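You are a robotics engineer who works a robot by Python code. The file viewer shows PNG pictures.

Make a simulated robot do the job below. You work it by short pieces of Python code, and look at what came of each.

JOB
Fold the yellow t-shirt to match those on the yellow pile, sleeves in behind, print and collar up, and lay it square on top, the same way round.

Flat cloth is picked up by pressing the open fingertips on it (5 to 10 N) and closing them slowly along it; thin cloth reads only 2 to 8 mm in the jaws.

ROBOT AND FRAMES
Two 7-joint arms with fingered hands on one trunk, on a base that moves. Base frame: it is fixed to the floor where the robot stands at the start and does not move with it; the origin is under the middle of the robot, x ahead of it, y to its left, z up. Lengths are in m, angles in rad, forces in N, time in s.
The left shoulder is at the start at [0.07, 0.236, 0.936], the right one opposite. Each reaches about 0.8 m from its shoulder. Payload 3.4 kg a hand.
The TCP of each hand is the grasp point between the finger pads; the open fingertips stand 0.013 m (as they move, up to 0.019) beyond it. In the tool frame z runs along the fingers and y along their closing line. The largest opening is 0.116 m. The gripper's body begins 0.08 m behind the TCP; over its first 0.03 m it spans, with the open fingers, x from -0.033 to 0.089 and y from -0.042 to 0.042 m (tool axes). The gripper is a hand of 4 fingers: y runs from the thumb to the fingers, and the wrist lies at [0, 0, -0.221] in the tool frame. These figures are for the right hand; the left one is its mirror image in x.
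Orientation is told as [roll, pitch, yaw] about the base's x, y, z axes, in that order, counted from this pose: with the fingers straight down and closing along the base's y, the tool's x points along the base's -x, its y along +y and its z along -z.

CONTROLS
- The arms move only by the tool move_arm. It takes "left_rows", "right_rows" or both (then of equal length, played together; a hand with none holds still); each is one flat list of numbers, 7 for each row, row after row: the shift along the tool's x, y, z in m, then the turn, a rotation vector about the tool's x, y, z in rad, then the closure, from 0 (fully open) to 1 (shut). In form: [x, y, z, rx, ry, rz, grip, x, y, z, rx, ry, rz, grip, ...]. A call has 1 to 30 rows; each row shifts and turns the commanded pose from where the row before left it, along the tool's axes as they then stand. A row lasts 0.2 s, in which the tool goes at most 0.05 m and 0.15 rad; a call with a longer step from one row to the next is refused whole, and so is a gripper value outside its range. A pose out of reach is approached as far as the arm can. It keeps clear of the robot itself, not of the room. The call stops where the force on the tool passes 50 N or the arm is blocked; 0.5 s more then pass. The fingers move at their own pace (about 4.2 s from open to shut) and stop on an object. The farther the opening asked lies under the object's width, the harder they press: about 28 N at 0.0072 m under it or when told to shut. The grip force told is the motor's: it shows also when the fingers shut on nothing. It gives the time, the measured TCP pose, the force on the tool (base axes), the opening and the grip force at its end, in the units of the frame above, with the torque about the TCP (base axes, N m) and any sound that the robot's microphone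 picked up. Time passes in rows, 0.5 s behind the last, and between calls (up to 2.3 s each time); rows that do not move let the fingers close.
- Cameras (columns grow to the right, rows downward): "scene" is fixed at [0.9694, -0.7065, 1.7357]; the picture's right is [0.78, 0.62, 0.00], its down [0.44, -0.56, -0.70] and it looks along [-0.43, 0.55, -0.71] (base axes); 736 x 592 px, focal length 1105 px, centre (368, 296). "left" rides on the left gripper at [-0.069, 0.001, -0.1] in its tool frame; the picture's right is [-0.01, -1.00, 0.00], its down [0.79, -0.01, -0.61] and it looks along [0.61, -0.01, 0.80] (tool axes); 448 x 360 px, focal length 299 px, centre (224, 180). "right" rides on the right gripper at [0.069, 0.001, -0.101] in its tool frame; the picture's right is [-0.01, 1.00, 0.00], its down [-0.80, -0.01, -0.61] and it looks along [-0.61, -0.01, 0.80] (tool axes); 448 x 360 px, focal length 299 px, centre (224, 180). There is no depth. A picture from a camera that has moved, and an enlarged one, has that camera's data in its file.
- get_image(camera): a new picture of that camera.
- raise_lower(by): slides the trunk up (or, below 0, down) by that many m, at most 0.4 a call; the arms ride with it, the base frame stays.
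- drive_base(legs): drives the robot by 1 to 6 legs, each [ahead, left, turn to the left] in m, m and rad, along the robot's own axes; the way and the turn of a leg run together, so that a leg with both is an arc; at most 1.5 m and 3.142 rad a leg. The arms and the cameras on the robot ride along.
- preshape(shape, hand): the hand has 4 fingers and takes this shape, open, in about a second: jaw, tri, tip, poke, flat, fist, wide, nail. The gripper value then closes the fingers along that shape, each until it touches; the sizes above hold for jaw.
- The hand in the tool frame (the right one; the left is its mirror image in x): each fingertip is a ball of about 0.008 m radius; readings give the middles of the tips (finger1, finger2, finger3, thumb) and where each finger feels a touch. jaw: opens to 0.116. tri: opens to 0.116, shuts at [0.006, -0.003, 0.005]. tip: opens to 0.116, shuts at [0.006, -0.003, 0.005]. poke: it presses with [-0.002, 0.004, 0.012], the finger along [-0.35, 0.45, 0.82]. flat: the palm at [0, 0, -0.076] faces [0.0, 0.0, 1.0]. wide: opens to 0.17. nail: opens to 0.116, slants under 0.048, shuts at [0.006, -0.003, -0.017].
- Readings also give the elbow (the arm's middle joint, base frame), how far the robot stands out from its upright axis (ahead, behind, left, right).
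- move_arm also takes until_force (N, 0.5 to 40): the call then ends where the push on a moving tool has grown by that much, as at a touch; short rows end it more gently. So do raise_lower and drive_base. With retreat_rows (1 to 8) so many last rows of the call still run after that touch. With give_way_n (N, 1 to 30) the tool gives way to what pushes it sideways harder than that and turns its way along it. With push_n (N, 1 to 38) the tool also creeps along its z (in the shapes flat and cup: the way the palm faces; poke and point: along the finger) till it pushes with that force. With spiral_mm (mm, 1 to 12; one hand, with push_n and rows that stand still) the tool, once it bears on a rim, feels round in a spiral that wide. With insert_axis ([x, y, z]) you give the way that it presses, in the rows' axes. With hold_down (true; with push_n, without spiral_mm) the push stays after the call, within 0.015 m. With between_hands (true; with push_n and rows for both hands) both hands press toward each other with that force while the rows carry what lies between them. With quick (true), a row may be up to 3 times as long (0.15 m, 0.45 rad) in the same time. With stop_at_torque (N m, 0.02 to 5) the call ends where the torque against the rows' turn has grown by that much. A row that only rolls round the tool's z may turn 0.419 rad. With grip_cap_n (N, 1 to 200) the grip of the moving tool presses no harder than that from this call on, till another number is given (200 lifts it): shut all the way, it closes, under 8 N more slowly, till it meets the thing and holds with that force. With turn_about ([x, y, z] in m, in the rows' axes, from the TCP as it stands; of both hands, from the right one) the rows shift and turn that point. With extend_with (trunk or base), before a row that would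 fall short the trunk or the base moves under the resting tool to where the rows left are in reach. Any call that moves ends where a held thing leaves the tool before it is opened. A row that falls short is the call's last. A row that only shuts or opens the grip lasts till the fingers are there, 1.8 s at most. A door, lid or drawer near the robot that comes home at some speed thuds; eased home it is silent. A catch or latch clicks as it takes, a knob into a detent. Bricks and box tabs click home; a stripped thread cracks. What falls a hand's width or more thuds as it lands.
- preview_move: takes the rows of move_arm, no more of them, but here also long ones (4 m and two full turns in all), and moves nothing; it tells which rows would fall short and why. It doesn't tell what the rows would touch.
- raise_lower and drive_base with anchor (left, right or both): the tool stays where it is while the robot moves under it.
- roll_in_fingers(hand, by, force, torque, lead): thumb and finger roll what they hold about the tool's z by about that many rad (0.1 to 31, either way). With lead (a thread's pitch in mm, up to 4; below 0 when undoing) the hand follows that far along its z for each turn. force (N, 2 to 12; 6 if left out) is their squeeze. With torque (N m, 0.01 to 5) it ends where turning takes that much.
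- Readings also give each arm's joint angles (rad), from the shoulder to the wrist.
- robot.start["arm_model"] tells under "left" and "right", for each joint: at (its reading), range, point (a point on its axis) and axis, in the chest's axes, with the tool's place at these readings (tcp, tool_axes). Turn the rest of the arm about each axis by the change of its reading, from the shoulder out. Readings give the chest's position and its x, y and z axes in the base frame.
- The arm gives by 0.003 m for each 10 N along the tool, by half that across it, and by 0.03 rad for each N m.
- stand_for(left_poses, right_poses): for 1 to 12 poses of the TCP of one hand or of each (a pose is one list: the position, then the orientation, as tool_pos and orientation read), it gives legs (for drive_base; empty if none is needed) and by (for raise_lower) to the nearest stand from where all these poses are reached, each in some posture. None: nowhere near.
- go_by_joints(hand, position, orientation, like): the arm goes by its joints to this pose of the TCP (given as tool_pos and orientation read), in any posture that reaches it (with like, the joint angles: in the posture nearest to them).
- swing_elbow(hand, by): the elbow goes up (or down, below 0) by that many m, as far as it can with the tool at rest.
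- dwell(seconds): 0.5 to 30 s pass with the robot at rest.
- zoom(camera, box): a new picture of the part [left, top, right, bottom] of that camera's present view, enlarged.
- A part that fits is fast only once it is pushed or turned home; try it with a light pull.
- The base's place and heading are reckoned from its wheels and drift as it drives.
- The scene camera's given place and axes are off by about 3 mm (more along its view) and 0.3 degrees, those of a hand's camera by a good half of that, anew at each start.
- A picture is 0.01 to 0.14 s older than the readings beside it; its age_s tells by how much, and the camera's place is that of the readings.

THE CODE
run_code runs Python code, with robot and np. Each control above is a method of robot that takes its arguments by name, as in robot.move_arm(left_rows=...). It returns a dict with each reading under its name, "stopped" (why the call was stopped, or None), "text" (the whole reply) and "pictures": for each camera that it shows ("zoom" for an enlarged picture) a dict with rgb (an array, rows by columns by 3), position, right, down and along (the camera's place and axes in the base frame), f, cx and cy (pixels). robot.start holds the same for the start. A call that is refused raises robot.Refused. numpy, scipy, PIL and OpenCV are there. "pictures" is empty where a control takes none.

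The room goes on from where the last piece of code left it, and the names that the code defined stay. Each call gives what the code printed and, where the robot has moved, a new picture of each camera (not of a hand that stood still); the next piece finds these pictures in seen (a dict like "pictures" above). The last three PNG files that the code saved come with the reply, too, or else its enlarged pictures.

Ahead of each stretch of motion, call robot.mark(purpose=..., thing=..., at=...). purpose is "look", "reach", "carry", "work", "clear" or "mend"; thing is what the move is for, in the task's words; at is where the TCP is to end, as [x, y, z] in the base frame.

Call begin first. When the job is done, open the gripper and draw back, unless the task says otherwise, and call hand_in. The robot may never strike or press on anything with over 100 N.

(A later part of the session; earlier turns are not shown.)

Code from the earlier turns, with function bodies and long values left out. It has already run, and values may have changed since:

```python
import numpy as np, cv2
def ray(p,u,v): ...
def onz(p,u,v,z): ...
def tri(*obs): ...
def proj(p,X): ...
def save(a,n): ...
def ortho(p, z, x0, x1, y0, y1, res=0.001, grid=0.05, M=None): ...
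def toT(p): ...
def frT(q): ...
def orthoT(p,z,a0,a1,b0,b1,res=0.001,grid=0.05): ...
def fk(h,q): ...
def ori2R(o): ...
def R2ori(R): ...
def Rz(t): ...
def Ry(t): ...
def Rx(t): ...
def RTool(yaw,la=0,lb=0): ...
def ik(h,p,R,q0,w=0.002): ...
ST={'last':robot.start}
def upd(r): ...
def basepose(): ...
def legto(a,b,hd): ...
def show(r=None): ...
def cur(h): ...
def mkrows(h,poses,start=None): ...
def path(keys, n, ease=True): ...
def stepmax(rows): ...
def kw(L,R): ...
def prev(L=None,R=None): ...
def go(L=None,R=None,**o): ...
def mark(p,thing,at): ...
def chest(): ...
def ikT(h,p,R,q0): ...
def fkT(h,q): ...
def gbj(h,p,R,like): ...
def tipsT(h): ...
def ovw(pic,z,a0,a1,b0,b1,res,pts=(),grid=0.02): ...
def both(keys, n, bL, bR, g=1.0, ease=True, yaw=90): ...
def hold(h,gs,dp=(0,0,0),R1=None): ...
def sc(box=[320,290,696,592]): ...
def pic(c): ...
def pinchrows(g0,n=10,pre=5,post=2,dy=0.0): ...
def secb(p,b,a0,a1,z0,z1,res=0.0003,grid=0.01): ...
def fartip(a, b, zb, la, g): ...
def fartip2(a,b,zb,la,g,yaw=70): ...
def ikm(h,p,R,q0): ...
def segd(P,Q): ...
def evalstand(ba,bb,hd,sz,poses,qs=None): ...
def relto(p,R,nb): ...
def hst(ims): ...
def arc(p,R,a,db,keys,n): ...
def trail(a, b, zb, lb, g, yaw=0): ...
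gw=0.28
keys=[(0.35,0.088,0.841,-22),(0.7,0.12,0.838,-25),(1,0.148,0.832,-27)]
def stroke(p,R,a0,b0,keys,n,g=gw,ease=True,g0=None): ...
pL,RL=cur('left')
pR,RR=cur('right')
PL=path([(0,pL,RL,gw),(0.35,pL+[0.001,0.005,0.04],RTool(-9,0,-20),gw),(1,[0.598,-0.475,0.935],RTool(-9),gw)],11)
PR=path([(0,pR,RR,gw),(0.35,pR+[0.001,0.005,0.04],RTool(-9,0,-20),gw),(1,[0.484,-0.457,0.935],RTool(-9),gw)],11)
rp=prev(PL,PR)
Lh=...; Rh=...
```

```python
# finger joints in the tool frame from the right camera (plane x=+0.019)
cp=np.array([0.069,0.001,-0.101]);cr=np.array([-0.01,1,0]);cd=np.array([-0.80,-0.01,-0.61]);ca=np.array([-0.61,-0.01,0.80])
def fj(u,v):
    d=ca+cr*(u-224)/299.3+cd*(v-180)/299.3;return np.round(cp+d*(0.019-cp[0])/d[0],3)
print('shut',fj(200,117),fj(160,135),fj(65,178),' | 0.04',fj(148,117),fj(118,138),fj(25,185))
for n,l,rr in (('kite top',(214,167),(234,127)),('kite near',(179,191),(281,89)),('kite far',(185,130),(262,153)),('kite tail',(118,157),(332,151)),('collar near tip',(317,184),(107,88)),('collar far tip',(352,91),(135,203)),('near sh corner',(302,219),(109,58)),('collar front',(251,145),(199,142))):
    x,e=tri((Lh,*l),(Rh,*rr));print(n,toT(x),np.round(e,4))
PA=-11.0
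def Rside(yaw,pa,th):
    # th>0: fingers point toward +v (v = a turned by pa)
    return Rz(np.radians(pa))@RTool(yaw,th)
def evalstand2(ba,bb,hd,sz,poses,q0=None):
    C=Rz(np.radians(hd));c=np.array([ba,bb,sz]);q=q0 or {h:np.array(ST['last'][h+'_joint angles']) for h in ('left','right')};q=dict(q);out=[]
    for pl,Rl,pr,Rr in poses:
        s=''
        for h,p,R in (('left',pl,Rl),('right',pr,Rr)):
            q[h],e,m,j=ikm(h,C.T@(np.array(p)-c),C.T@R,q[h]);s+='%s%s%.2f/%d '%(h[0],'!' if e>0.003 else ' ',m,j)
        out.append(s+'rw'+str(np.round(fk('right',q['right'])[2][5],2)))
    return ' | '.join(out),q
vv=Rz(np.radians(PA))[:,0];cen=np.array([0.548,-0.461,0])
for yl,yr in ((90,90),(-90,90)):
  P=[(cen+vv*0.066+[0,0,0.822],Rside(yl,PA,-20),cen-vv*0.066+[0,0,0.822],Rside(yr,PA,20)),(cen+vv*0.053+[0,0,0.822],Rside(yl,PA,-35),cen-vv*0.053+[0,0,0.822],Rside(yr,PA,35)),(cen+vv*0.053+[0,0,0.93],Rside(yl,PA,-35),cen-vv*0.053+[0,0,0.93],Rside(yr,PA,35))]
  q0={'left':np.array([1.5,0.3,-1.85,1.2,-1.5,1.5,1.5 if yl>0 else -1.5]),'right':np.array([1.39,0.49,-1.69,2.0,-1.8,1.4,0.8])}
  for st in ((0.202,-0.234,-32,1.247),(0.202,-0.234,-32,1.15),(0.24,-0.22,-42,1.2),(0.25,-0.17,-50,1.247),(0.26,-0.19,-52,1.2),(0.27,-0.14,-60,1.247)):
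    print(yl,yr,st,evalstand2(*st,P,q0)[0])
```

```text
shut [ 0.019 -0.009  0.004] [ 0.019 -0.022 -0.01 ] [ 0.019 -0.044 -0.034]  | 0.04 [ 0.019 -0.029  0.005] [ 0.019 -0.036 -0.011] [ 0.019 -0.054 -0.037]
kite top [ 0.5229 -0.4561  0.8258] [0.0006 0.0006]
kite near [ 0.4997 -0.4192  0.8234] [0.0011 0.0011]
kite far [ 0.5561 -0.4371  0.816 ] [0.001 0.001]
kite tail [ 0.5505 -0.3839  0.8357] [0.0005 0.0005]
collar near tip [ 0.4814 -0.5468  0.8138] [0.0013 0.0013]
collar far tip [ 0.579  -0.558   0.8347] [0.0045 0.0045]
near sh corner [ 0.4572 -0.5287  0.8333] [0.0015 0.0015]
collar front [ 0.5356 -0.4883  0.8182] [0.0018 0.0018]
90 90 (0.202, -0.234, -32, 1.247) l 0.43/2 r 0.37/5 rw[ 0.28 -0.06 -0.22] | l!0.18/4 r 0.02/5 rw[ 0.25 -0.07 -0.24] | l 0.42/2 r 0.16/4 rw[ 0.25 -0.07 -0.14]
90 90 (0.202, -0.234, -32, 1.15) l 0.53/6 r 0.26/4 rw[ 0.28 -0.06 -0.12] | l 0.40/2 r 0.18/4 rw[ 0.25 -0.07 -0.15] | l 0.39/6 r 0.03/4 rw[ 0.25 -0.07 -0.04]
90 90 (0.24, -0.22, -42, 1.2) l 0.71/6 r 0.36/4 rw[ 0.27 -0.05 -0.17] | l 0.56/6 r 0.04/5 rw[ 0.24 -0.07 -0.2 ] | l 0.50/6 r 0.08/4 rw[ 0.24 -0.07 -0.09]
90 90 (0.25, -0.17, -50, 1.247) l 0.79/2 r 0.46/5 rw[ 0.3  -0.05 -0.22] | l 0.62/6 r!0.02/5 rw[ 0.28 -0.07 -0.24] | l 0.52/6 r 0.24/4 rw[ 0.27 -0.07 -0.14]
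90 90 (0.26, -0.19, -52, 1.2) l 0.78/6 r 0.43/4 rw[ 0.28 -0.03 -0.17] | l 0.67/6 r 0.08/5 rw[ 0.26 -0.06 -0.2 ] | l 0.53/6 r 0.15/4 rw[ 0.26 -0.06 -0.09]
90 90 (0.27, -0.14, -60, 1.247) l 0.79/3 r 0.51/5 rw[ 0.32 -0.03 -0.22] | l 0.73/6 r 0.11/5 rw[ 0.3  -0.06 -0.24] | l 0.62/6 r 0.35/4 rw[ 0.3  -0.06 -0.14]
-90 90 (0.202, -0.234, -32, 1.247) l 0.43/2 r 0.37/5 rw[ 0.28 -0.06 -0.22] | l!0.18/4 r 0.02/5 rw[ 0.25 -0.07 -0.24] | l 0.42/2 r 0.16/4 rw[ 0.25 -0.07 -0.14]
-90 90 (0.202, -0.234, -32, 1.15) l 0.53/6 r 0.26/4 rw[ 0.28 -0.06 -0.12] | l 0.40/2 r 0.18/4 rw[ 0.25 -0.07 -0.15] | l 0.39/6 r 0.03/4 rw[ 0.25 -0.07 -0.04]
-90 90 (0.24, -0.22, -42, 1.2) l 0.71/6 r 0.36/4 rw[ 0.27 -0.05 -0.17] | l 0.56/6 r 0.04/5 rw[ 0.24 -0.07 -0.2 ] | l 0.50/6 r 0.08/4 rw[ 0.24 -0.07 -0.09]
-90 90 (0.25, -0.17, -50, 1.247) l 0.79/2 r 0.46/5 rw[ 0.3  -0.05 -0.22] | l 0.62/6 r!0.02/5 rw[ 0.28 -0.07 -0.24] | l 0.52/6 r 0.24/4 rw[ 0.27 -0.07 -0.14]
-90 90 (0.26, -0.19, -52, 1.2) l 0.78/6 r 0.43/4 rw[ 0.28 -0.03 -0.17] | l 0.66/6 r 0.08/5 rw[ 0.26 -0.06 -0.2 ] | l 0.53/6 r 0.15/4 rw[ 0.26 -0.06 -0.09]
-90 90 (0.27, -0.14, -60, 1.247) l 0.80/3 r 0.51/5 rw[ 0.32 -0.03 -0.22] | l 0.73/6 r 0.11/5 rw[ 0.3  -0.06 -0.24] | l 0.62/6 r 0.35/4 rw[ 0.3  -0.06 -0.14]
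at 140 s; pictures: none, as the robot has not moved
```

```python
P=[(cen+vv*0.066+[0,0,0.822],Rside(90,PA,-20),cen-vv*0.066+[0,0,0.822],Rside(90,PA,20)),(cen+vv*0.053+[0,0,0.822],Rside(90,PA,-32),cen-vv*0.053+[0,0,0.822],Rside(90,PA,32)),(cen+vv*0.053+[0,0,0.92],Rside(90,PA,-32),cen-vv*0.053+[0,0,0.92],Rside(90,PA,32))]
q0={'left':np.array([1.5,0.3,-1.85,1.2,-1.5,1.5,1.5]),'right':np.array([1.39,0.49,-1.69,2.0,-1.8,1.4,0.8])}
for st in ((0.202,-0.234,-42,1.247),(0.19,-0.2,-45,1.247),(0.19,-0.2,-45,1.18),(0.21,-0.18,-52,1.247),(0.21,-0.18,-52,1.18),(0.22,-0.15,-58,1.247),(0.2,-0.234,-45,1.19),(0.18,-0.234,-38,1.15)):
    print(st,evalstand2(*st,P,q0)[0])
print('final')
c2=np.array([0.735,-0.667,0]);v2=np.array([0,1.,0])
for yl in (90,-90):
  P2=[(c2+v2*0.053+[0,0,0.93],Rside(yl,90,-32),c2-v2*0.053+[0,0,0.93],Rside(90,90,32)),(c2+v2*0.053+[0,0,0.872],Rside(yl,90,-32),c2-v2*0.053+[0,0,0.872],Rside(90,90,32)),(c2+v2*0.10+[0,0,0.89],Rside(yl,90,-25),c2-v2*0.10+[0,0,0.89],Rside(90,90,25))]
  q0={'left':np.array([1.5,0.3,-1.85,1.2,-1.5,1.5,2.2 if yl>0 else -0.9]),'right':np.array([1.39,0.49,-1.69,1.2,-1.8,1.4,-1.5])}
  for st in ((0.30,-0.37,-22,1.247),(0.30,-0.36,-30,1.247),(0.29,-0.34,-35,1.18),(0.30,-0.38,-15,1.18)):
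    s,q=evalstand2(*st,P2,q0);print(yl,st,s,np.round(q['left'],1),np.round(q['right'],1))
```

```text
(0.202, -0.234, -42, 1.247) l 0.74/6 r 0.46/5 rw[ 0.29 -0.01 -0.22] | l 0.59/6 r 0.13/5 rw[ 0.26 -0.02 -0.24] | l 0.50/6 r 0.34/4 rw[ 0.26 -0.02 -0.14]
(0.19, -0.2, -45, 1.247) l 0.71/6 r 0.49/5 rw[ 0.32 -0.01 -0.22] | l 0.54/6 r 0.18/5 rw[ 0.3  -0.03 -0.24] | l 0.50/6 r 0.42/4 rw[ 0.3  -0.03 -0.14]
(0.19, -0.2, -45, 1.18) l 0.63/6 r 0.55/4 rw[ 0.32 -0.01 -0.15] | l 0.50/6 r 0.35/5 rw[ 0.3  -0.03 -0.17] | l 0.49/6 r 0.33/4 rw[ 0.3  -0.03 -0.07]
(0.21, -0.18, -52, 1.247) l 0.78/6 r 0.50/5 rw[ 0.32  0.   -0.22] | l 0.64/6 r 0.21/5 rw[ 0.3  -0.02 -0.24] | l 0.54/6 r 0.46/4 rw[ 0.3  -0.02 -0.14]
(0.21, -0.18, -52, 1.18) l 0.69/6 r 0.59/4 rw[ 0.32  0.   -0.15] | l 0.58/6 r 0.37/5 rw[ 0.3  -0.02 -0.17] | l 0.50/6 r 0.37/4 rw[ 0.3  -0.02 -0.07]
(0.22, -0.15, -58, 1.247) l 0.81/6 r 0.57/5 rw[ 0.34  0.01 -0.22] | l 0.68/6 r 0.28/5 rw[ 0.32 -0.01 -0.24] | l 0.57/6 r 0.52/5 rw[ 0.32 -0.01 -0.14]
(0.2, -0.234, -45, 1.19) l 0.69/6 r 0.50/5 rw[ 0.29  0.01 -0.16] | l 0.57/6 r 0.30/5 rw[ 0.27 -0.01 -0.18] | l 0.50/6 r 0.30/4 rw[ 0.27 -0.01 -0.08]
(0.18, -0.234, -38, 1.15) l 0.55/6 r 0.44/4 rw[ 0.3  -0.02 -0.12] | l 0.49/6 r 0.36/4 rw[ 0.28 -0.03 -0.14] | l 0.47/6 r 0.25/4 rw[ 0.28 -0.03 -0.04]
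final
90 (0.3, -0.37, -22, 1.247) l 0.26/7 r 0.58/6 rw[ 0.58 -0.27 -0.13] | l 0.32/7 r 0.65/6 rw[ 0.58 -0.27 -0.19] | l 0.29/7 r 0.61/6 rw[ 0.59 -0.29 -0.16] [ 0.5  0.1 -0.7  1.6 -2.5  1.5  2.7] [ 1.2  0.6 -1.4  0.9 -1.3  1.4 -1.7]
90 (0.3, -0.36, -30, 1.247) l!0.02/7 r 0.50/6 rw[ 0.62 -0.2  -0.13] | l!0.02/3 r 0.27/4 rw[ 0.61 -0.2  -0.19] | l!0.02/3 r 0.25/4 rw[ 0.63 -0.22 -0.16] [ 1.9  0.3 -2.5  1.7 -1.   0.3  3. ] [ 1.3  0.1 -1.4  0.3 -1.3  1.5 -2. ]
90 (0.29, -0.34, -35, 1.18) l!0.02/3 r!0.18/4 rw[ 0.64 -0.15 -0.06] | l!0.02/3 r!0.17/4 rw[ 0.63 -0.16 -0.12] | l!0.02/3 r!0.17/4 rw[ 0.64 -0.17 -0.09] [ 2.1  0.4 -2.5  1.8 -0.9  0.4  3. ] [ 1.4  0.  -1.6  0.2 -1.1  1.5 -2. ]
90 (0.3, -0.38, -15, 1.18) l 0.20/3 r 0.58/6 rw[ 0.54 -0.33 -0.06] | l 0.15/3 r 0.67/6 rw[ 0.54 -0.33 -0.12] | l 0.11/3 r 0.60/6 rw[ 0.54 -0.35 -0.09] [ 2.1 -0.  -2.5  1.6 -0.6  0.4  2.7] [ 1.3  0.9 -1.4  1.3 -1.3  1.4 -1.5]
-90 (0.3, -0.37, -22, 1.247) l 0.80/2 r 0.58/6 rw[ 0.58 -0.27 -0.13] | l 0.76/2 r 0.65/6 rw[ 0.58 -0.27 -0.19] | l 0.86/2 r 0.61/6 rw[ 0.59 -0.29 -0.16] [ 1.2  0.5 -1.7  1.6 -1.9  0.9  0. ] [ 1.2  0.6 -1.4  0.9 -1.3  1.4 -1.7]
-90 (0.3, -0.36, -30, 1.247) l 0.80/4 r 0.50/6 rw[ 0.62 -0.2  -0.13] | l 0.85/5 r 0.27/4 rw[ 0.61 -0.2  -0.19] | l 0.76/4 r 0.25/4 rw[ 0.63 -0.22 -0.16] [ 1.2  0.6 -1.6  1.8 -2.   0.9  0.1] [ 1.3  0.1 -1.4  0.3 -1.3  1.5 -2. ]
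-90 (0.29, -0.34, -35, 1.18) l 0.72/4 r!0.18/4 rw[ 0.64 -0.15 -0.06] | l 0.79/4 r!0.17/4 rw[ 0.63 -0.16 -0.12] | l 0.67/4 r!0.17/4 rw[ 0.64 -0.17 -0.09] [ 1.4  0.8 -1.6  1.8 -1.8  1.   0.2] [ 1.4  0.  -1.6  0.2 -1.1  1.5 -2. ]
-90 (0.3, -0.38, -15, 1.18) l 0.67/2 r 0.58/6 rw[ 0.54 -0.33 -0.06] | l 0.65/2 r 0.67/6 rw[ 0.54 -0.33 -0.12] | l 0.74/2 r 0.60/6 rw[ 0.54 -0.35 -0.09] [ 1.4  0.3 -1.7  1.6 -1.7  1.  -0. ] [ 1.3  0.9 -1.4  1.3 -1.3  1.4 -1.5]
at 140 s; pictures: none, as the robot has not moved
```

```python
mark('reach','folded yellow t-shirt: both side edges',(cen+vv*0.066+[0,0,0.822]))
r=upd(robot.drive_base(legs=[legto(0.19,-0.215,-44)],anchor='both'));show()
ZT=0.7985
def sidepose(h,edge,s,zb,th,g,pa=None):
    # lower (outer) tips' middle at 'edge' moved s inward, underside at zb; hand leans outward by th
    pa=PA if pa is None else pa
    v=Rz(np.radians(pa))[:,0];sg=1 if h=='right' else -1
    R=Rside(90,pa,sg*th);half=0.008+0.058*(1-g)
    off=R@np.array([0,sg*half,0.005])
    return np.array([edge[0],edge[1],zb+0.008])+v*sg*s-off,R,g
eN=np.array([0.465,-0.447]);eF=np.array([0.630,-0.479]);gs_=0.59
pL,RL=cur('left');pR,RR=cur('right')
tl=sidepose('left',eF,-0.016,0.828,20,gs_);tr=sidepose('right',eN,-0.016,0.828,20,gs_);print(tl[0],tr[0])
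PL=path([(0,pL,RL,gw),(0.7,tl[0]+[0,0,0.035],Rside(80,PA,-16),gs_),(1,*tl)],20)
PR=path([(0,pR,RR,gw),(0.7,tr[0]+[0,0,0.035],Rside(80,PA,16),gs_),(1,*tr)],20)
ext=lambda h,e:[sidepose(h,e,-0.012,ZT,20,gs_),sidepose(h,e,0.005,ZT,26,0.75),sidepose(h,e,0.02,ZT,32,0.9)]
rp=prev(PL+ext('left',eF),PR+ext('right',eN))
```

```text
t 142.5 stopped None base [  0.194  -0.214 -44.062] chest z 1.2476
left T [ 0.5978 -0.4754  0.9343] zdir [-0.   -0.01 -1.  ] xdir [-0.99  0.16  0.  ] F [-0.2 -0.5 -0.4] w 0.0851 gf 0.0 q [1.614, 0.522, -1.899, 1.672, -1.567, 1.25, 0.185]
right T [ 0.4834 -0.457   0.9339] zdir [-0.01 -0.   -1.  ] xdir [-0.99  0.17  0.  ] F [ 0.4 -0.1 -0.5] w 0.0854 gf 0.1 q [1.386, 0.225, -1.672, 1.749, -1.777, 1.471, 2.512]
[ 0.6181 -0.4767  0.8516] [ 0.4769 -0.4493  0.8516]
{'left_rows': (np.float64(0.0298), np.float64(0.127)), 'right_rows': (np.float64(0.0298), np.float64(0.128))}
every row is in reach
left fingertips at the last pose, as now bent (base frame): [[0.663, -0.271, 0.84], [0.667, -0.309, 0.84], [0.75, -0.301, 0.788], [0.747, -0.263, 0.788]]
right fingertips at the last pose, as now bent (base frame): [[0.564, -0.319, 0.788], [0.56, -0.281, 0.788], [0.643, -0.273, 0.84], [0.647, -0.31, 0.84]]
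at 142 s; pictures: scene
```

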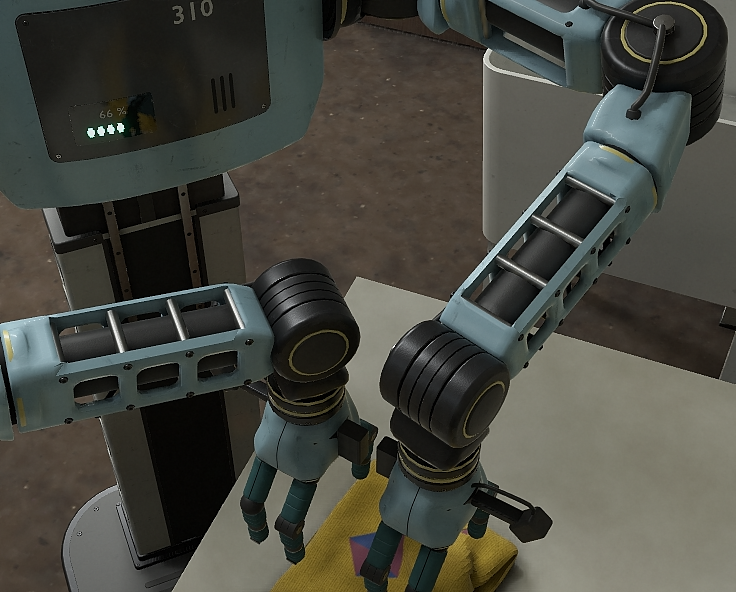

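```python
PL=path([(0,pL,RL,gw),(0.35,[0.618,-0.477,0.915],Rside(38,PA,-9),gs_),(0.72,tl[0]+[0.002,0,0.028],Rside(80,PA,-17),gs_),(1,*tl)],20)
PR=path([(0,pR,RR,gw),(0.35,[0.474,-0.452,0.915],Rside(38,PA,9),gs_),(0.72,tr[0]+[-0.002,0,0.028],Rside(80,PA,17),gs_),(1,*tr)],20)
rp=prev(PL,PR)
if 'every row is in reach' in rp['text']:
    r=go(PL,PR)
    Li,Ri=pic('left'),pic('right')
    save(hst([ovw(Li,0.808,0.54,0.70,-0.60,-0.38,0.0004,tipsT('left')),ovw(Ri,0.808,0.40,0.56,-0.54,-0.32,0.0004,tipsT('right'))]),'a.png')
```

```text
{'left_rows': (np.float64(0.0066), np.float64(0.129)), 'right_rows': (np.float64(0.0066), np.float64(0.129))}
every row is in reach
left fingertips at the last pose, as now bent (base frame): [[0.676, -0.27, 0.864], [0.68, -0.307, 0.864], [0.773, -0.299, 0.83], [0.769, -0.261, 0.83]]
right fingertips at the last pose, as now bent (base frame): [[0.542, -0.321, 0.83], [0.538, -0.283, 0.83], [0.63, -0.274, 0.863], [0.634, -0.311, 0.864]]
t 146.9 stopped None base [  0.194  -0.214 -44.062] chest z 1.2481
left T [ 0.6183 -0.4767  0.8514] zdir [-0.33  0.07 -0.94] xdir [-0.19 -0.98  0.  ] F [ 0.4 -0.2  0.6] w 0.0473 gf 0.1 q [1.36, 0.401, -1.859, 1.117, -1.239, 1.258, 1.199]
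right T [ 0.477  -0.4493  0.8516] zdir [ 0.34 -0.06 -0.94] xdir [-0.19 -0.98 -0.  ] F [-0.6  0.6  0. ] w 0.0468 gf 0.1 q [1.417, 0.265, -2.056, 1.948, -2.309, 1.059, 1.395]
at 147 s; pictures: scene, right, left, a.png
```

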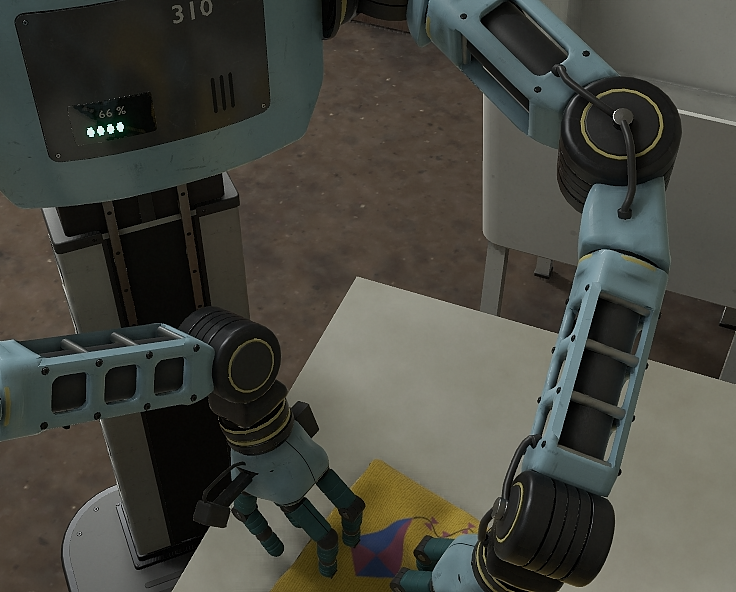

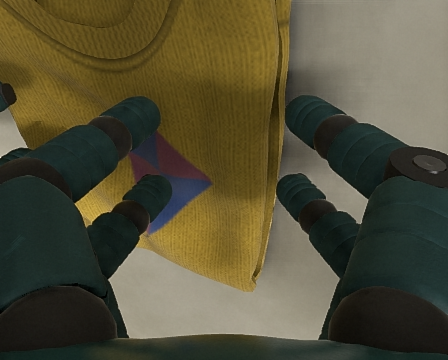

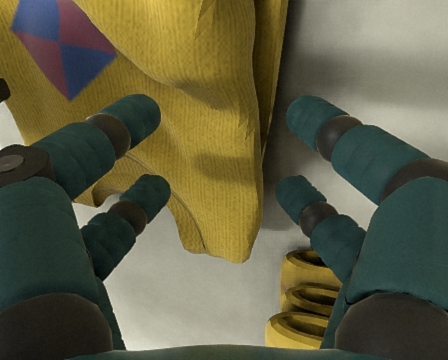

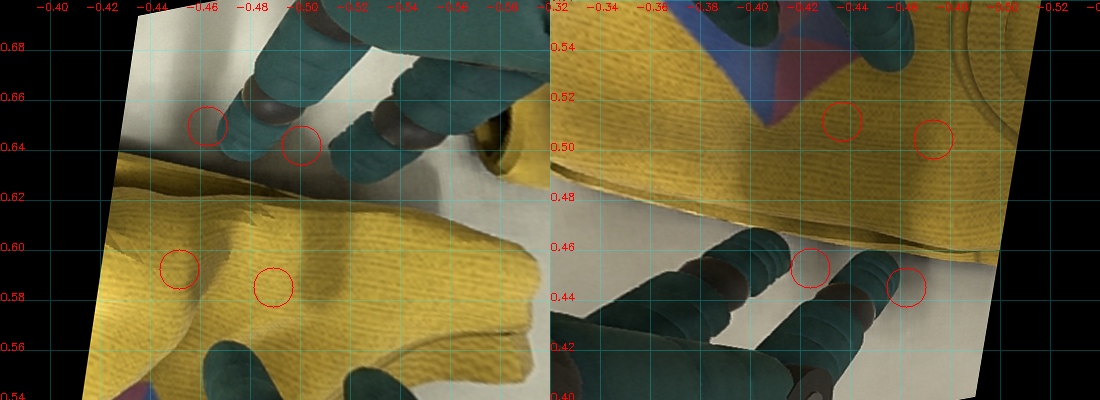

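```python
eN=np.array([0.463,-0.446]);eF=np.array([0.626,-0.478])
pL,RL=cur('left');pR,RR=cur('right')
PL=path([(0,pL,RL,gs_),(1,*sidepose('left',eF,-0.013,0.7980,19,gs_))],6,False)
PR=path([(0,pR,RR,gs_),(1,*sidepose('right',eN,-0.013,0.7980,19,gs_))],6,False)
r=go(PL,PR,until_force=3.5);print(tipsT('left'),tipsT('right'));print([l for l in r['text'].split('\n') if 'touch' in l or 'torque' in l])
def hz(box=[110,40,350,233]):
    a=robot.zoom(camera='right',box=box)['pictures']['zoom'];b=robot.zoom(camera='left',box=box)['pictures']['zoom']
    save(cv2.resize(np.hstack([a['rgb'],b['rgb']]),None,fx=1.4,fy=1.4,interpolation=cv2.INTER_CUBIC),'a.png')
hz()
```

```text
t 148.9 stopped stopped in row 6 (right hand): the force on the tool changed by as much as was asked; the commanded pose now lies on the row's line, as far along as the tool got base [  0.194  -0.214 -44.062] chest z 1.248
left T [ 0.611  -0.4753  0.824 ] zdir [-0.32  0.06 -0.94] xdir [-0.19 -0.98 -0.  ] F [0.4 0.1 0.5] w 0.0476 gf 0.0 q [1.311, 0.375, -1.874, 1.089, -1.265, 1.206, 1.197]
right T [ 0.4785 -0.4489  0.8242] zdir [ 0.32 -0.06 -0.95] xdir [-0.19 -0.98 -0.  ] F [-0.1  0.9  0.6] w 0.0468 gf 0.0 q [1.356, 0.239, -2.077, 1.866, -2.335, 1.025, 1.375]
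[[ 0.5847 -0.4504  0.83  ]
 [ 0.5777 -0.4881  0.831 ]
 [ 0.6354 -0.4993  0.8096]
 [ 0.642  -0.4623  0.8106]] [[ 0.4461 -0.4623  0.8087]
 [ 0.4538 -0.4238  0.8097]
 [ 0.5129 -0.4366  0.8299]
 [ 0.5059 -0.4731  0.83  ]]
['left_ft_torque: [-0.03, 0.1, 0.0]', 'left_touch: [-, -, -, [-0.0189, -0.0339, 0.0127]]', 'right_ft_torque: [-0.11, -0.01, -0.04]']
at 149 s; pictures: scene, right, left, a.png
```

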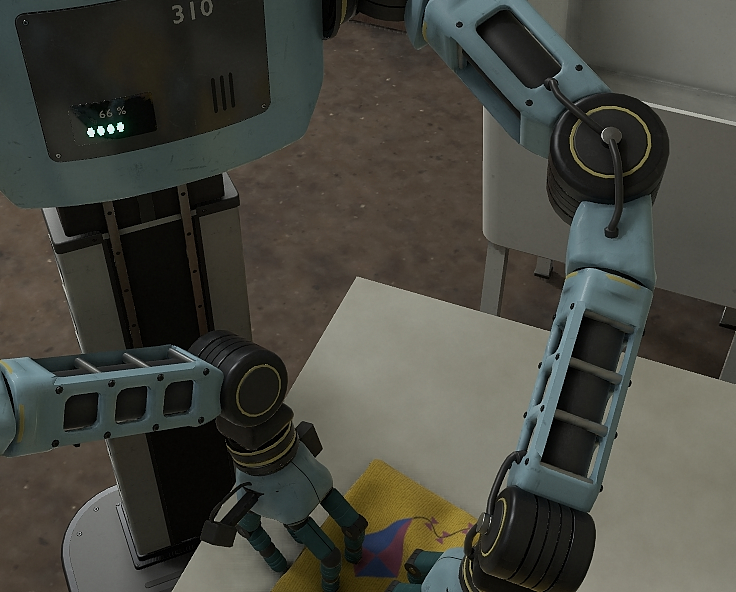

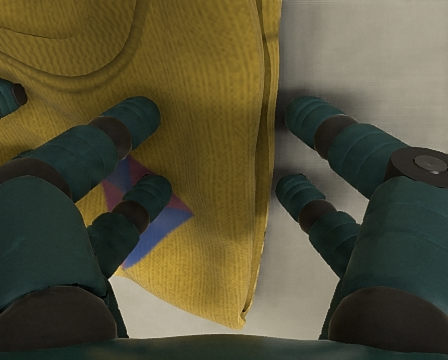

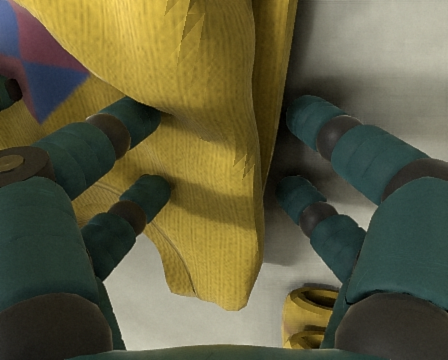

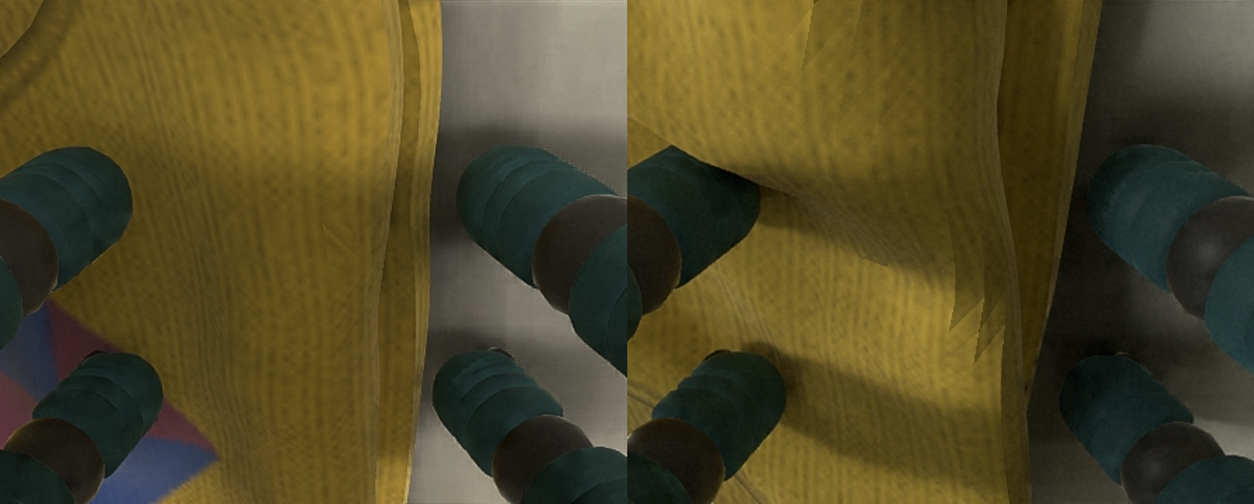

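```python
ZL,ZR=0.8018,0.8008
def scoop(h,e,z,keys,n):
    p,R=cur(h);return path([(0,p,R,keys[0][3])]+[(t,*sidepose(h,e,s,z,th,g)) for t,s,th,g in keys[1:]],n,False)
keys=[(0,0,0,gs_),(1,0.011,25,0.77)]
PL=scoop('left',eF,ZL,keys,8);PR=scoop('right',eN,ZR,keys,8)
mark('work','folded yellow t-shirt: take hold of both side edges',sidepose('left',eF,0.026,ZL,31,1)[0])
r=go(PL,PR);print(tipsT('left'),tipsT('right'));print([l for l in r['text'].split('\n') if 'touch' in l or 'torque' in l]);hz()
```

```text
t 151.3 stopped None base [  0.194  -0.214 -44.062] chest z 1.2481
left T [ 0.5987 -0.4731  0.8244] zdir [-0.42  0.07 -0.91] xdir [-0.19 -0.98  0.  ] F [ 1.1 -0.7  1.2] w 0.0165 gf 2.0 q [1.271, 0.356, -1.834, 1.016, -1.19, 1.265, 1.126]
right T [ 0.4897 -0.4516  0.8225] zdir [ 0.41 -0.08 -0.91] xdir [-0.19 -0.98  0.  ] F [-1.2  1.3  0.7] w 0.016 gf 1.3 q [1.323, 0.25, -2.089, 1.874, -2.503, 1.018, 1.456]
[[ 0.5914 -0.4517  0.8269]
 [ 0.583  -0.4894  0.8269]
 [ 0.6042 -0.4933  0.8169]
 [ 0.6144 -0.4571  0.8159]] [[ 0.4778 -0.4679  0.8167]
 [ 0.4841 -0.4308  0.8148]
 [ 0.505  -0.435   0.8242]
 [ 0.4993 -0.4721  0.8251]]
['left_ft_torque: [0.07, 0.19, -0.03]', 'right_ft_torque: [-0.13, -0.14, -0.06]']
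at 152 s; pictures: scene, right, left, a.png
```

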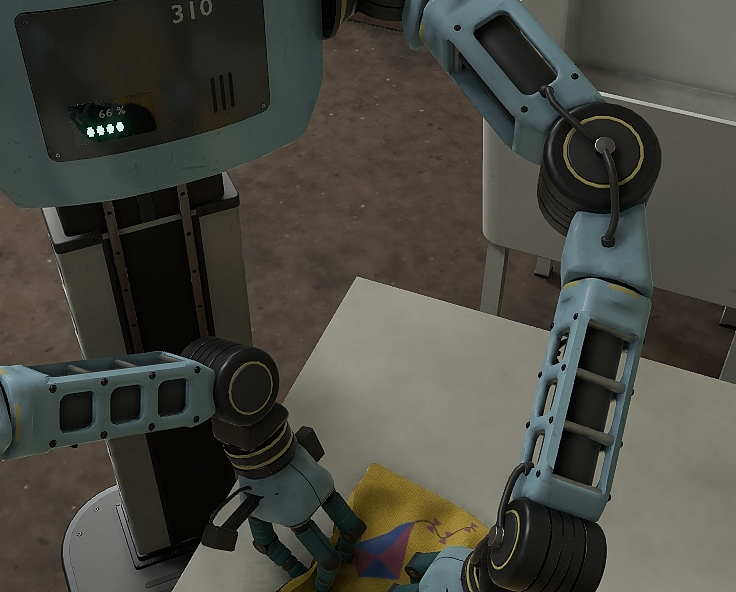

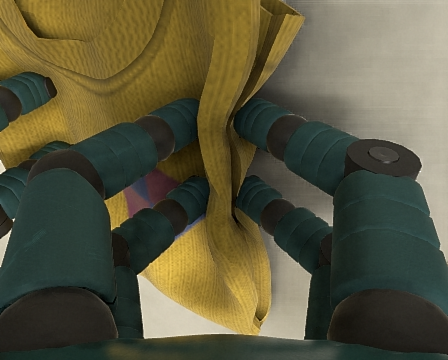

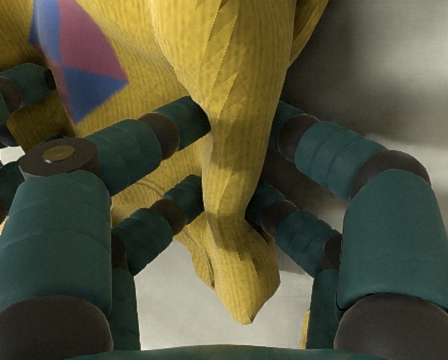

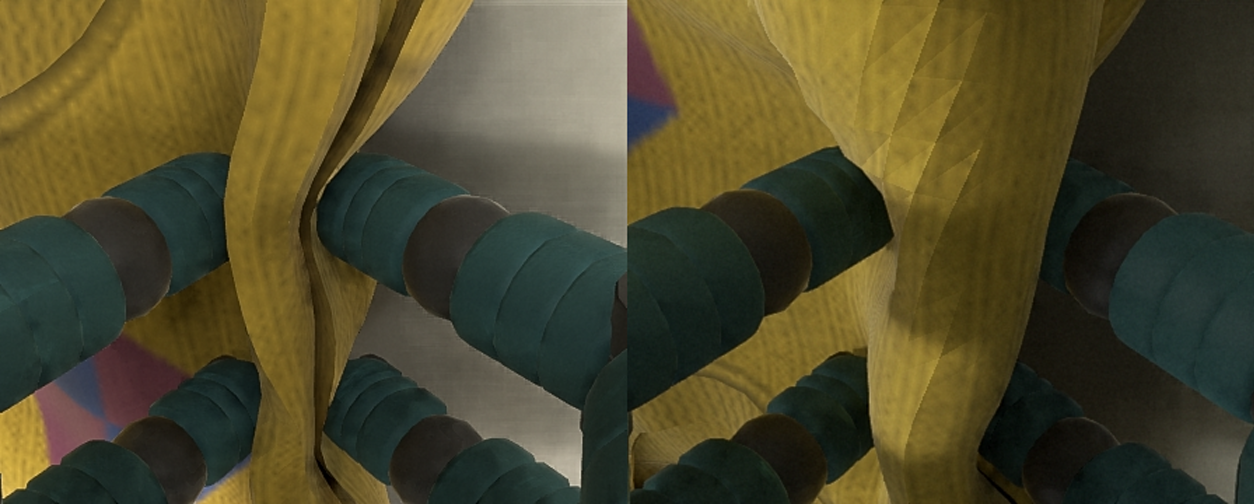

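```python
def br(im,k=1.5): return np.clip(255*(np.clip(im.astype(float)*k/255,0,1))**0.8,0,255).astype(np.uint8)
a=robot.zoom(camera='right',box=[170,0,330,150])['pictures']['zoom'];b=robot.zoom(camera='right',box=[170,130,330,280])['pictures']['zoom']
c=robot.zoom(camera='left',box=[190,0,350,150])['pictures']['zoom'];d=robot.zoom(camera='left',box=[170,150,330,300])['pictures']['zoom']
save(br(np.vstack([np.hstack([a['rgb'],c['rgb']]),np.hstack([b['rgb'],d['rgb']])])),'a.png')
zs=robot.zoom(camera='scene',box=[245,470,405,592])['pictures']['zoom'];save(br(zs['rgb']),'b.png')
print(ST['last']['text'])
```

```text
clock: 151.3
left_tool_pos: [0.7076, -0.2857, 0.8244]
left_orientation: [0.436, 0.004, 1.669]
left_contact_force: [1.3, -0.4, 1.2]
left_ft_torque: [0.07, 0.19, -0.03]
left_width: 0.0165
left_gripper_force: 2.0
left_shape: jaw
left_fingertips: [[-0.0197, 0.0112, 0.0024], [0.0189, 0.0123, 0.0031], [0.0188, -0.0115, 0.003], [-0.0187, -0.0148, 0.0024]]
left_joint angles: [1.271, 0.356, -1.834, 1.016, -1.19, 1.265, 1.126]
left_elbow: [0.672, -0.033, 1.162]
right_tool_pos: [0.5969, -0.2957, 0.8225]
right_orientation: [-0.436, 0.002, 1.662]
right_contact_force: [-1.5, 0.9, 0.7]
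right_ft_torque: [-0.13, -0.14, -0.06]
right_width: 0.016
right_gripper_force: 1.3
right_shape: jaw
right_fingertips: [[0.0183, 0.0102, 0.0017], [-0.0194, 0.0118, 0.0029], [-0.0193, -0.0115, 0.0034], [0.0183, -0.0132, 0.0033]]
right_joint angles: [1.323, 0.25, -2.089, 1.874, -2.503, 1.018, 1.456]
right_elbow: [0.406, -0.554, 1.168]
left joints allow a turn about the tool's z of: [4.014, -1.92]
right joints allow a turn about the tool's z of: [2.269, -5.061]
trunk travel left (down, up): [-0.755, 0.185]
robot x, y, heading: [0.2459, -0.1507, -0.484]
stands out: [0.61, 0.26, 0.38, 0.34]
chest position: [0.2482, -0.1546, 1.2481]
chest axes: [[0.8851, -0.4654, -0.0028], [0.4654, 0.8851, -0.0003], [0.0026, -0.0011, 1.0]]
at 152 s; pictures: a.png, b.png
```

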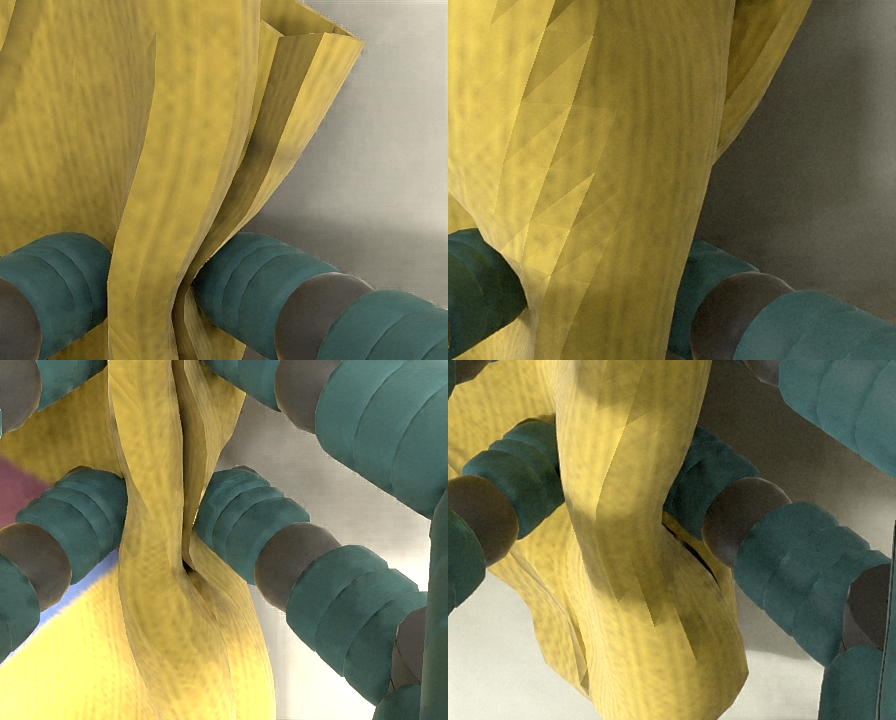

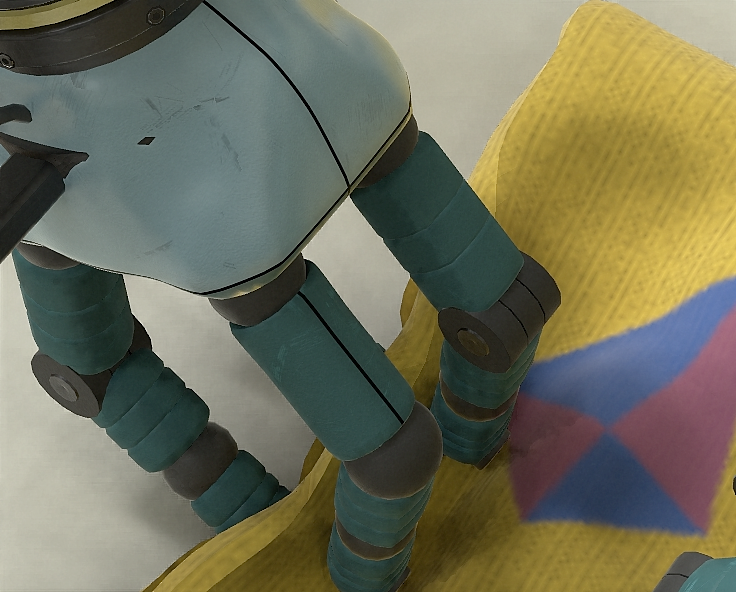

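```python
r=go(hold('left',[0.85,0.93,1,1]),hold('right',[0.85,0.93,1,1]))
mark('carry','folded yellow t-shirt',[0.735,-0.615,0.875])
r=go(hold('left',[1]*5,np.array([0,0,0.032])+vv*0.003),hold('right',[1]*5,np.array([0,0,0.034])-vv*0.003))
a=robot.zoom(camera='right',box=[120,0,400,340])['pictures']['zoom'];c=robot.zoom(camera='left',box=[120,0,400,340])['pictures']['zoom']
save(cv2.resize(br(np.hstack([a['rgb'],c['rgb']]),1.2),None,fx=1.5,fy=1.5,interpolation=cv2.INTER_CUBIC),'a.png')
zs=robot.zoom(camera='scene',box=[245,420,545,592])['pictures']['zoom'];save(br(zs['rgb'],1.2),'b.png')
```

```text
t 153.1 stopped None base [  0.194  -0.214 -44.062] chest z 1.2481
left T [ 0.5984 -0.4731  0.8241] zdir [-0.42  0.07 -0.91] xdir [-0.19 -0.98  0.  ] F [ 0.2 -0.2  0.7] w 0.0129 gf 27.5 q [1.271, 0.354, -1.834, 1.016, -1.19, 1.265, 1.126]
right T [ 0.49   -0.4517  0.8226] zdir [ 0.41 -0.08 -0.91] xdir [-0.19 -0.98  0.  ] F [-0.   0.9  1. ] w 0.0115 gf 27.8 q [1.323, 0.25, -2.089, 1.873, -2.503, 1.016, 1.456]
t 154.7 stopped None base [  0.194  -0.214 -44.062] chest z 1.2481
left T [ 0.6014 -0.4736  0.8557] zdir [-0.42  0.07 -0.91] xdir [-0.19 -0.98  0.  ] F [-0.9 -0.2 -0.6] w 0.0129 gf 27.4 q [1.332, 0.403, -1.822, 1.105, -1.183, 1.302, 1.175]
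right T [ 0.4877 -0.4509  0.8562] zdir [ 0.41 -0.08 -0.91] xdir [-0.19 -0.98  0.  ] F [0.5 0.9 0. ] w 0.0115 gf 27.8 q [1.384, 0.284, -2.044, 1.967, -2.442, 1.073, 1.44]
at 155 s; pictures: scene, right, left, a.png, b.png
```

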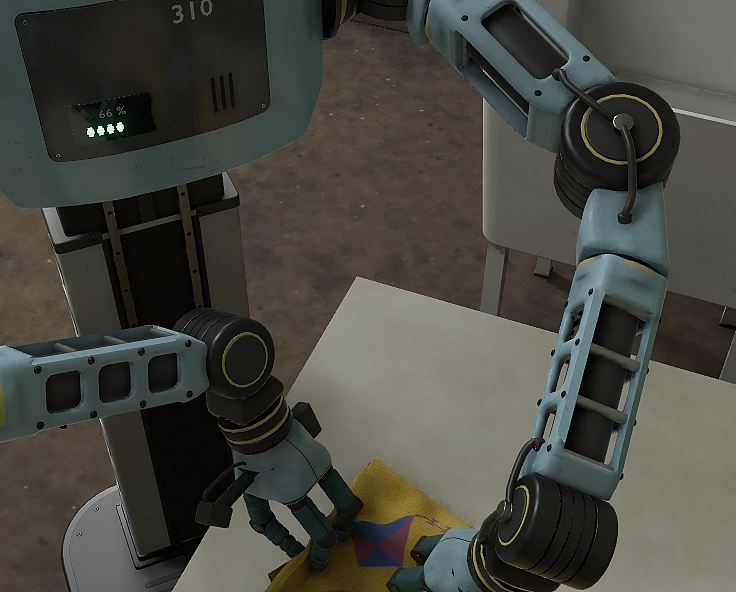

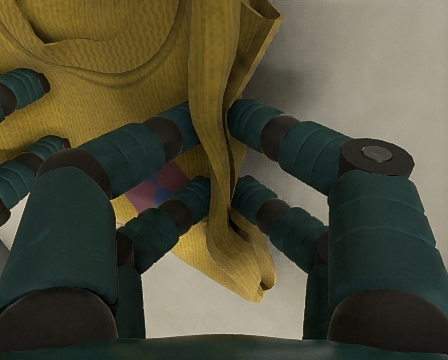

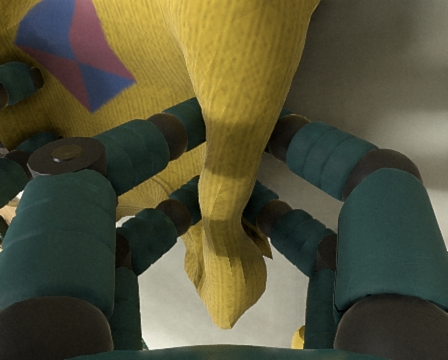

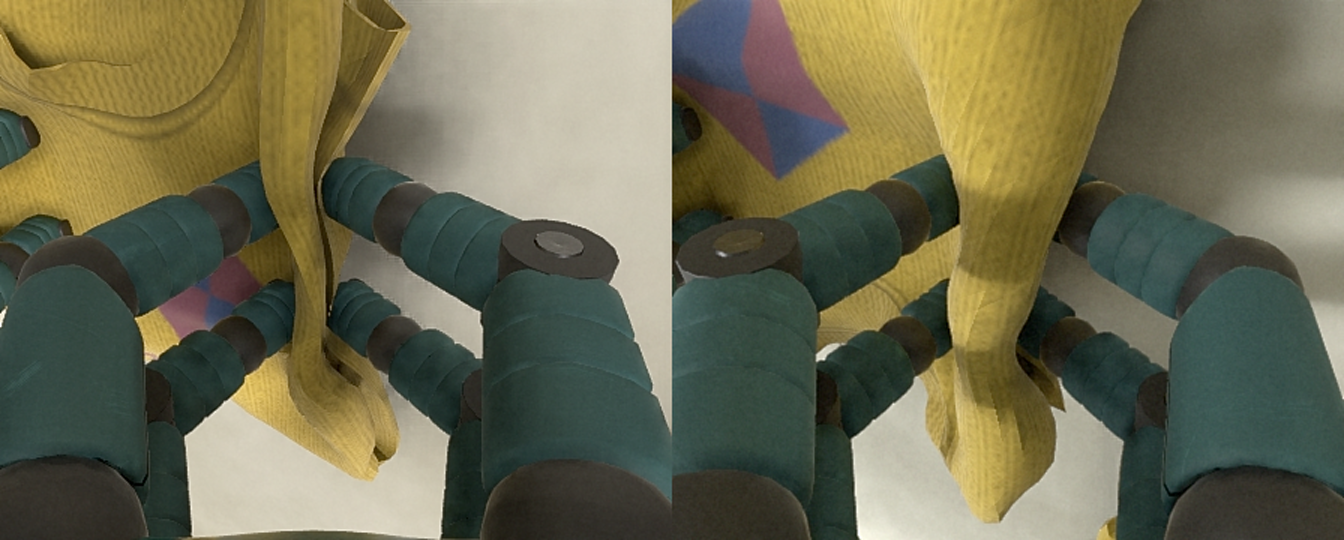

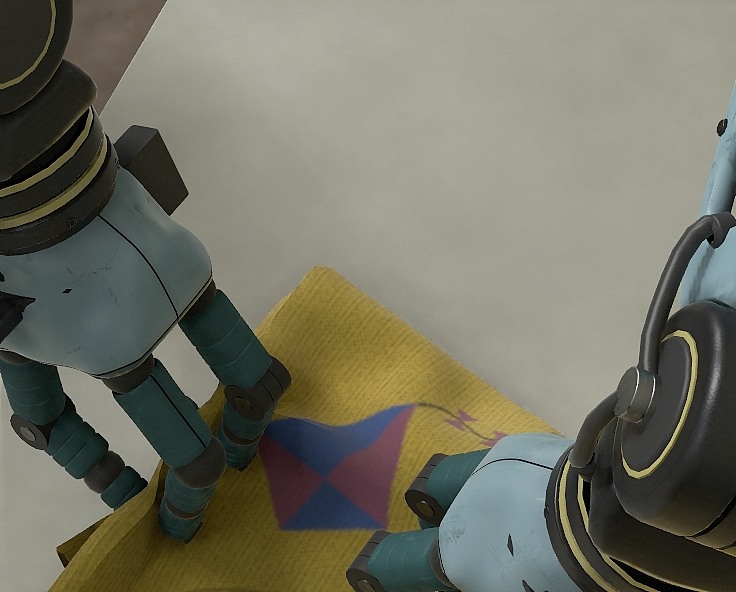

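```python
r=go(hold('left',[1]*8,np.array([0,0,0.095])+vv*0.002),hold('right',[1]*8,np.array([0,0,0.095])-vv*0.002))
Lj,Rj,Sj=pic('left'),pic('right'),pic('scene')
a=robot.zoom(camera='right',box=[0,0,448,340])['pictures']['zoom'];c=robot.zoom(camera='left',box=[0,0,448,340])['pictures']['zoom']
save(cv2.resize(br(np.hstack([a['rgb'],c['rgb']]),1.2),None,fx=1.5,fy=1.5,interpolation=cv2.INTER_CUBIC),'a.png')
zs=robot.zoom(camera='scene',box=[245,380,545,592])['pictures']['zoom'];save(br(zs['rgb'],1.2),'b.png')
```

```text
t 156.9 stopped None base [  0.194  -0.214 -44.062] chest z 1.249
left T [ 0.6031 -0.4734  0.9509] zdir [-0.42  0.07 -0.91] xdir [-0.18 -0.98  0.  ] F [-2.2  0.3 -0.6] w 0.0129 gf 28.5 q [1.497, 0.503, -1.766, 1.292, -1.138, 1.431, 1.295]
right T [ 0.4861 -0.4503  0.9514] zdir [ 0.42 -0.08 -0.91] xdir [-0.19 -0.98  0.  ] F [ 2.4  0.6 -0.5] w 0.0115 gf 28.2 q [1.583, 0.344, -1.908, 2.143, -2.199, 1.182, 1.4]
at 158 s; pictures: scene, right, left, a.png, b.png
```

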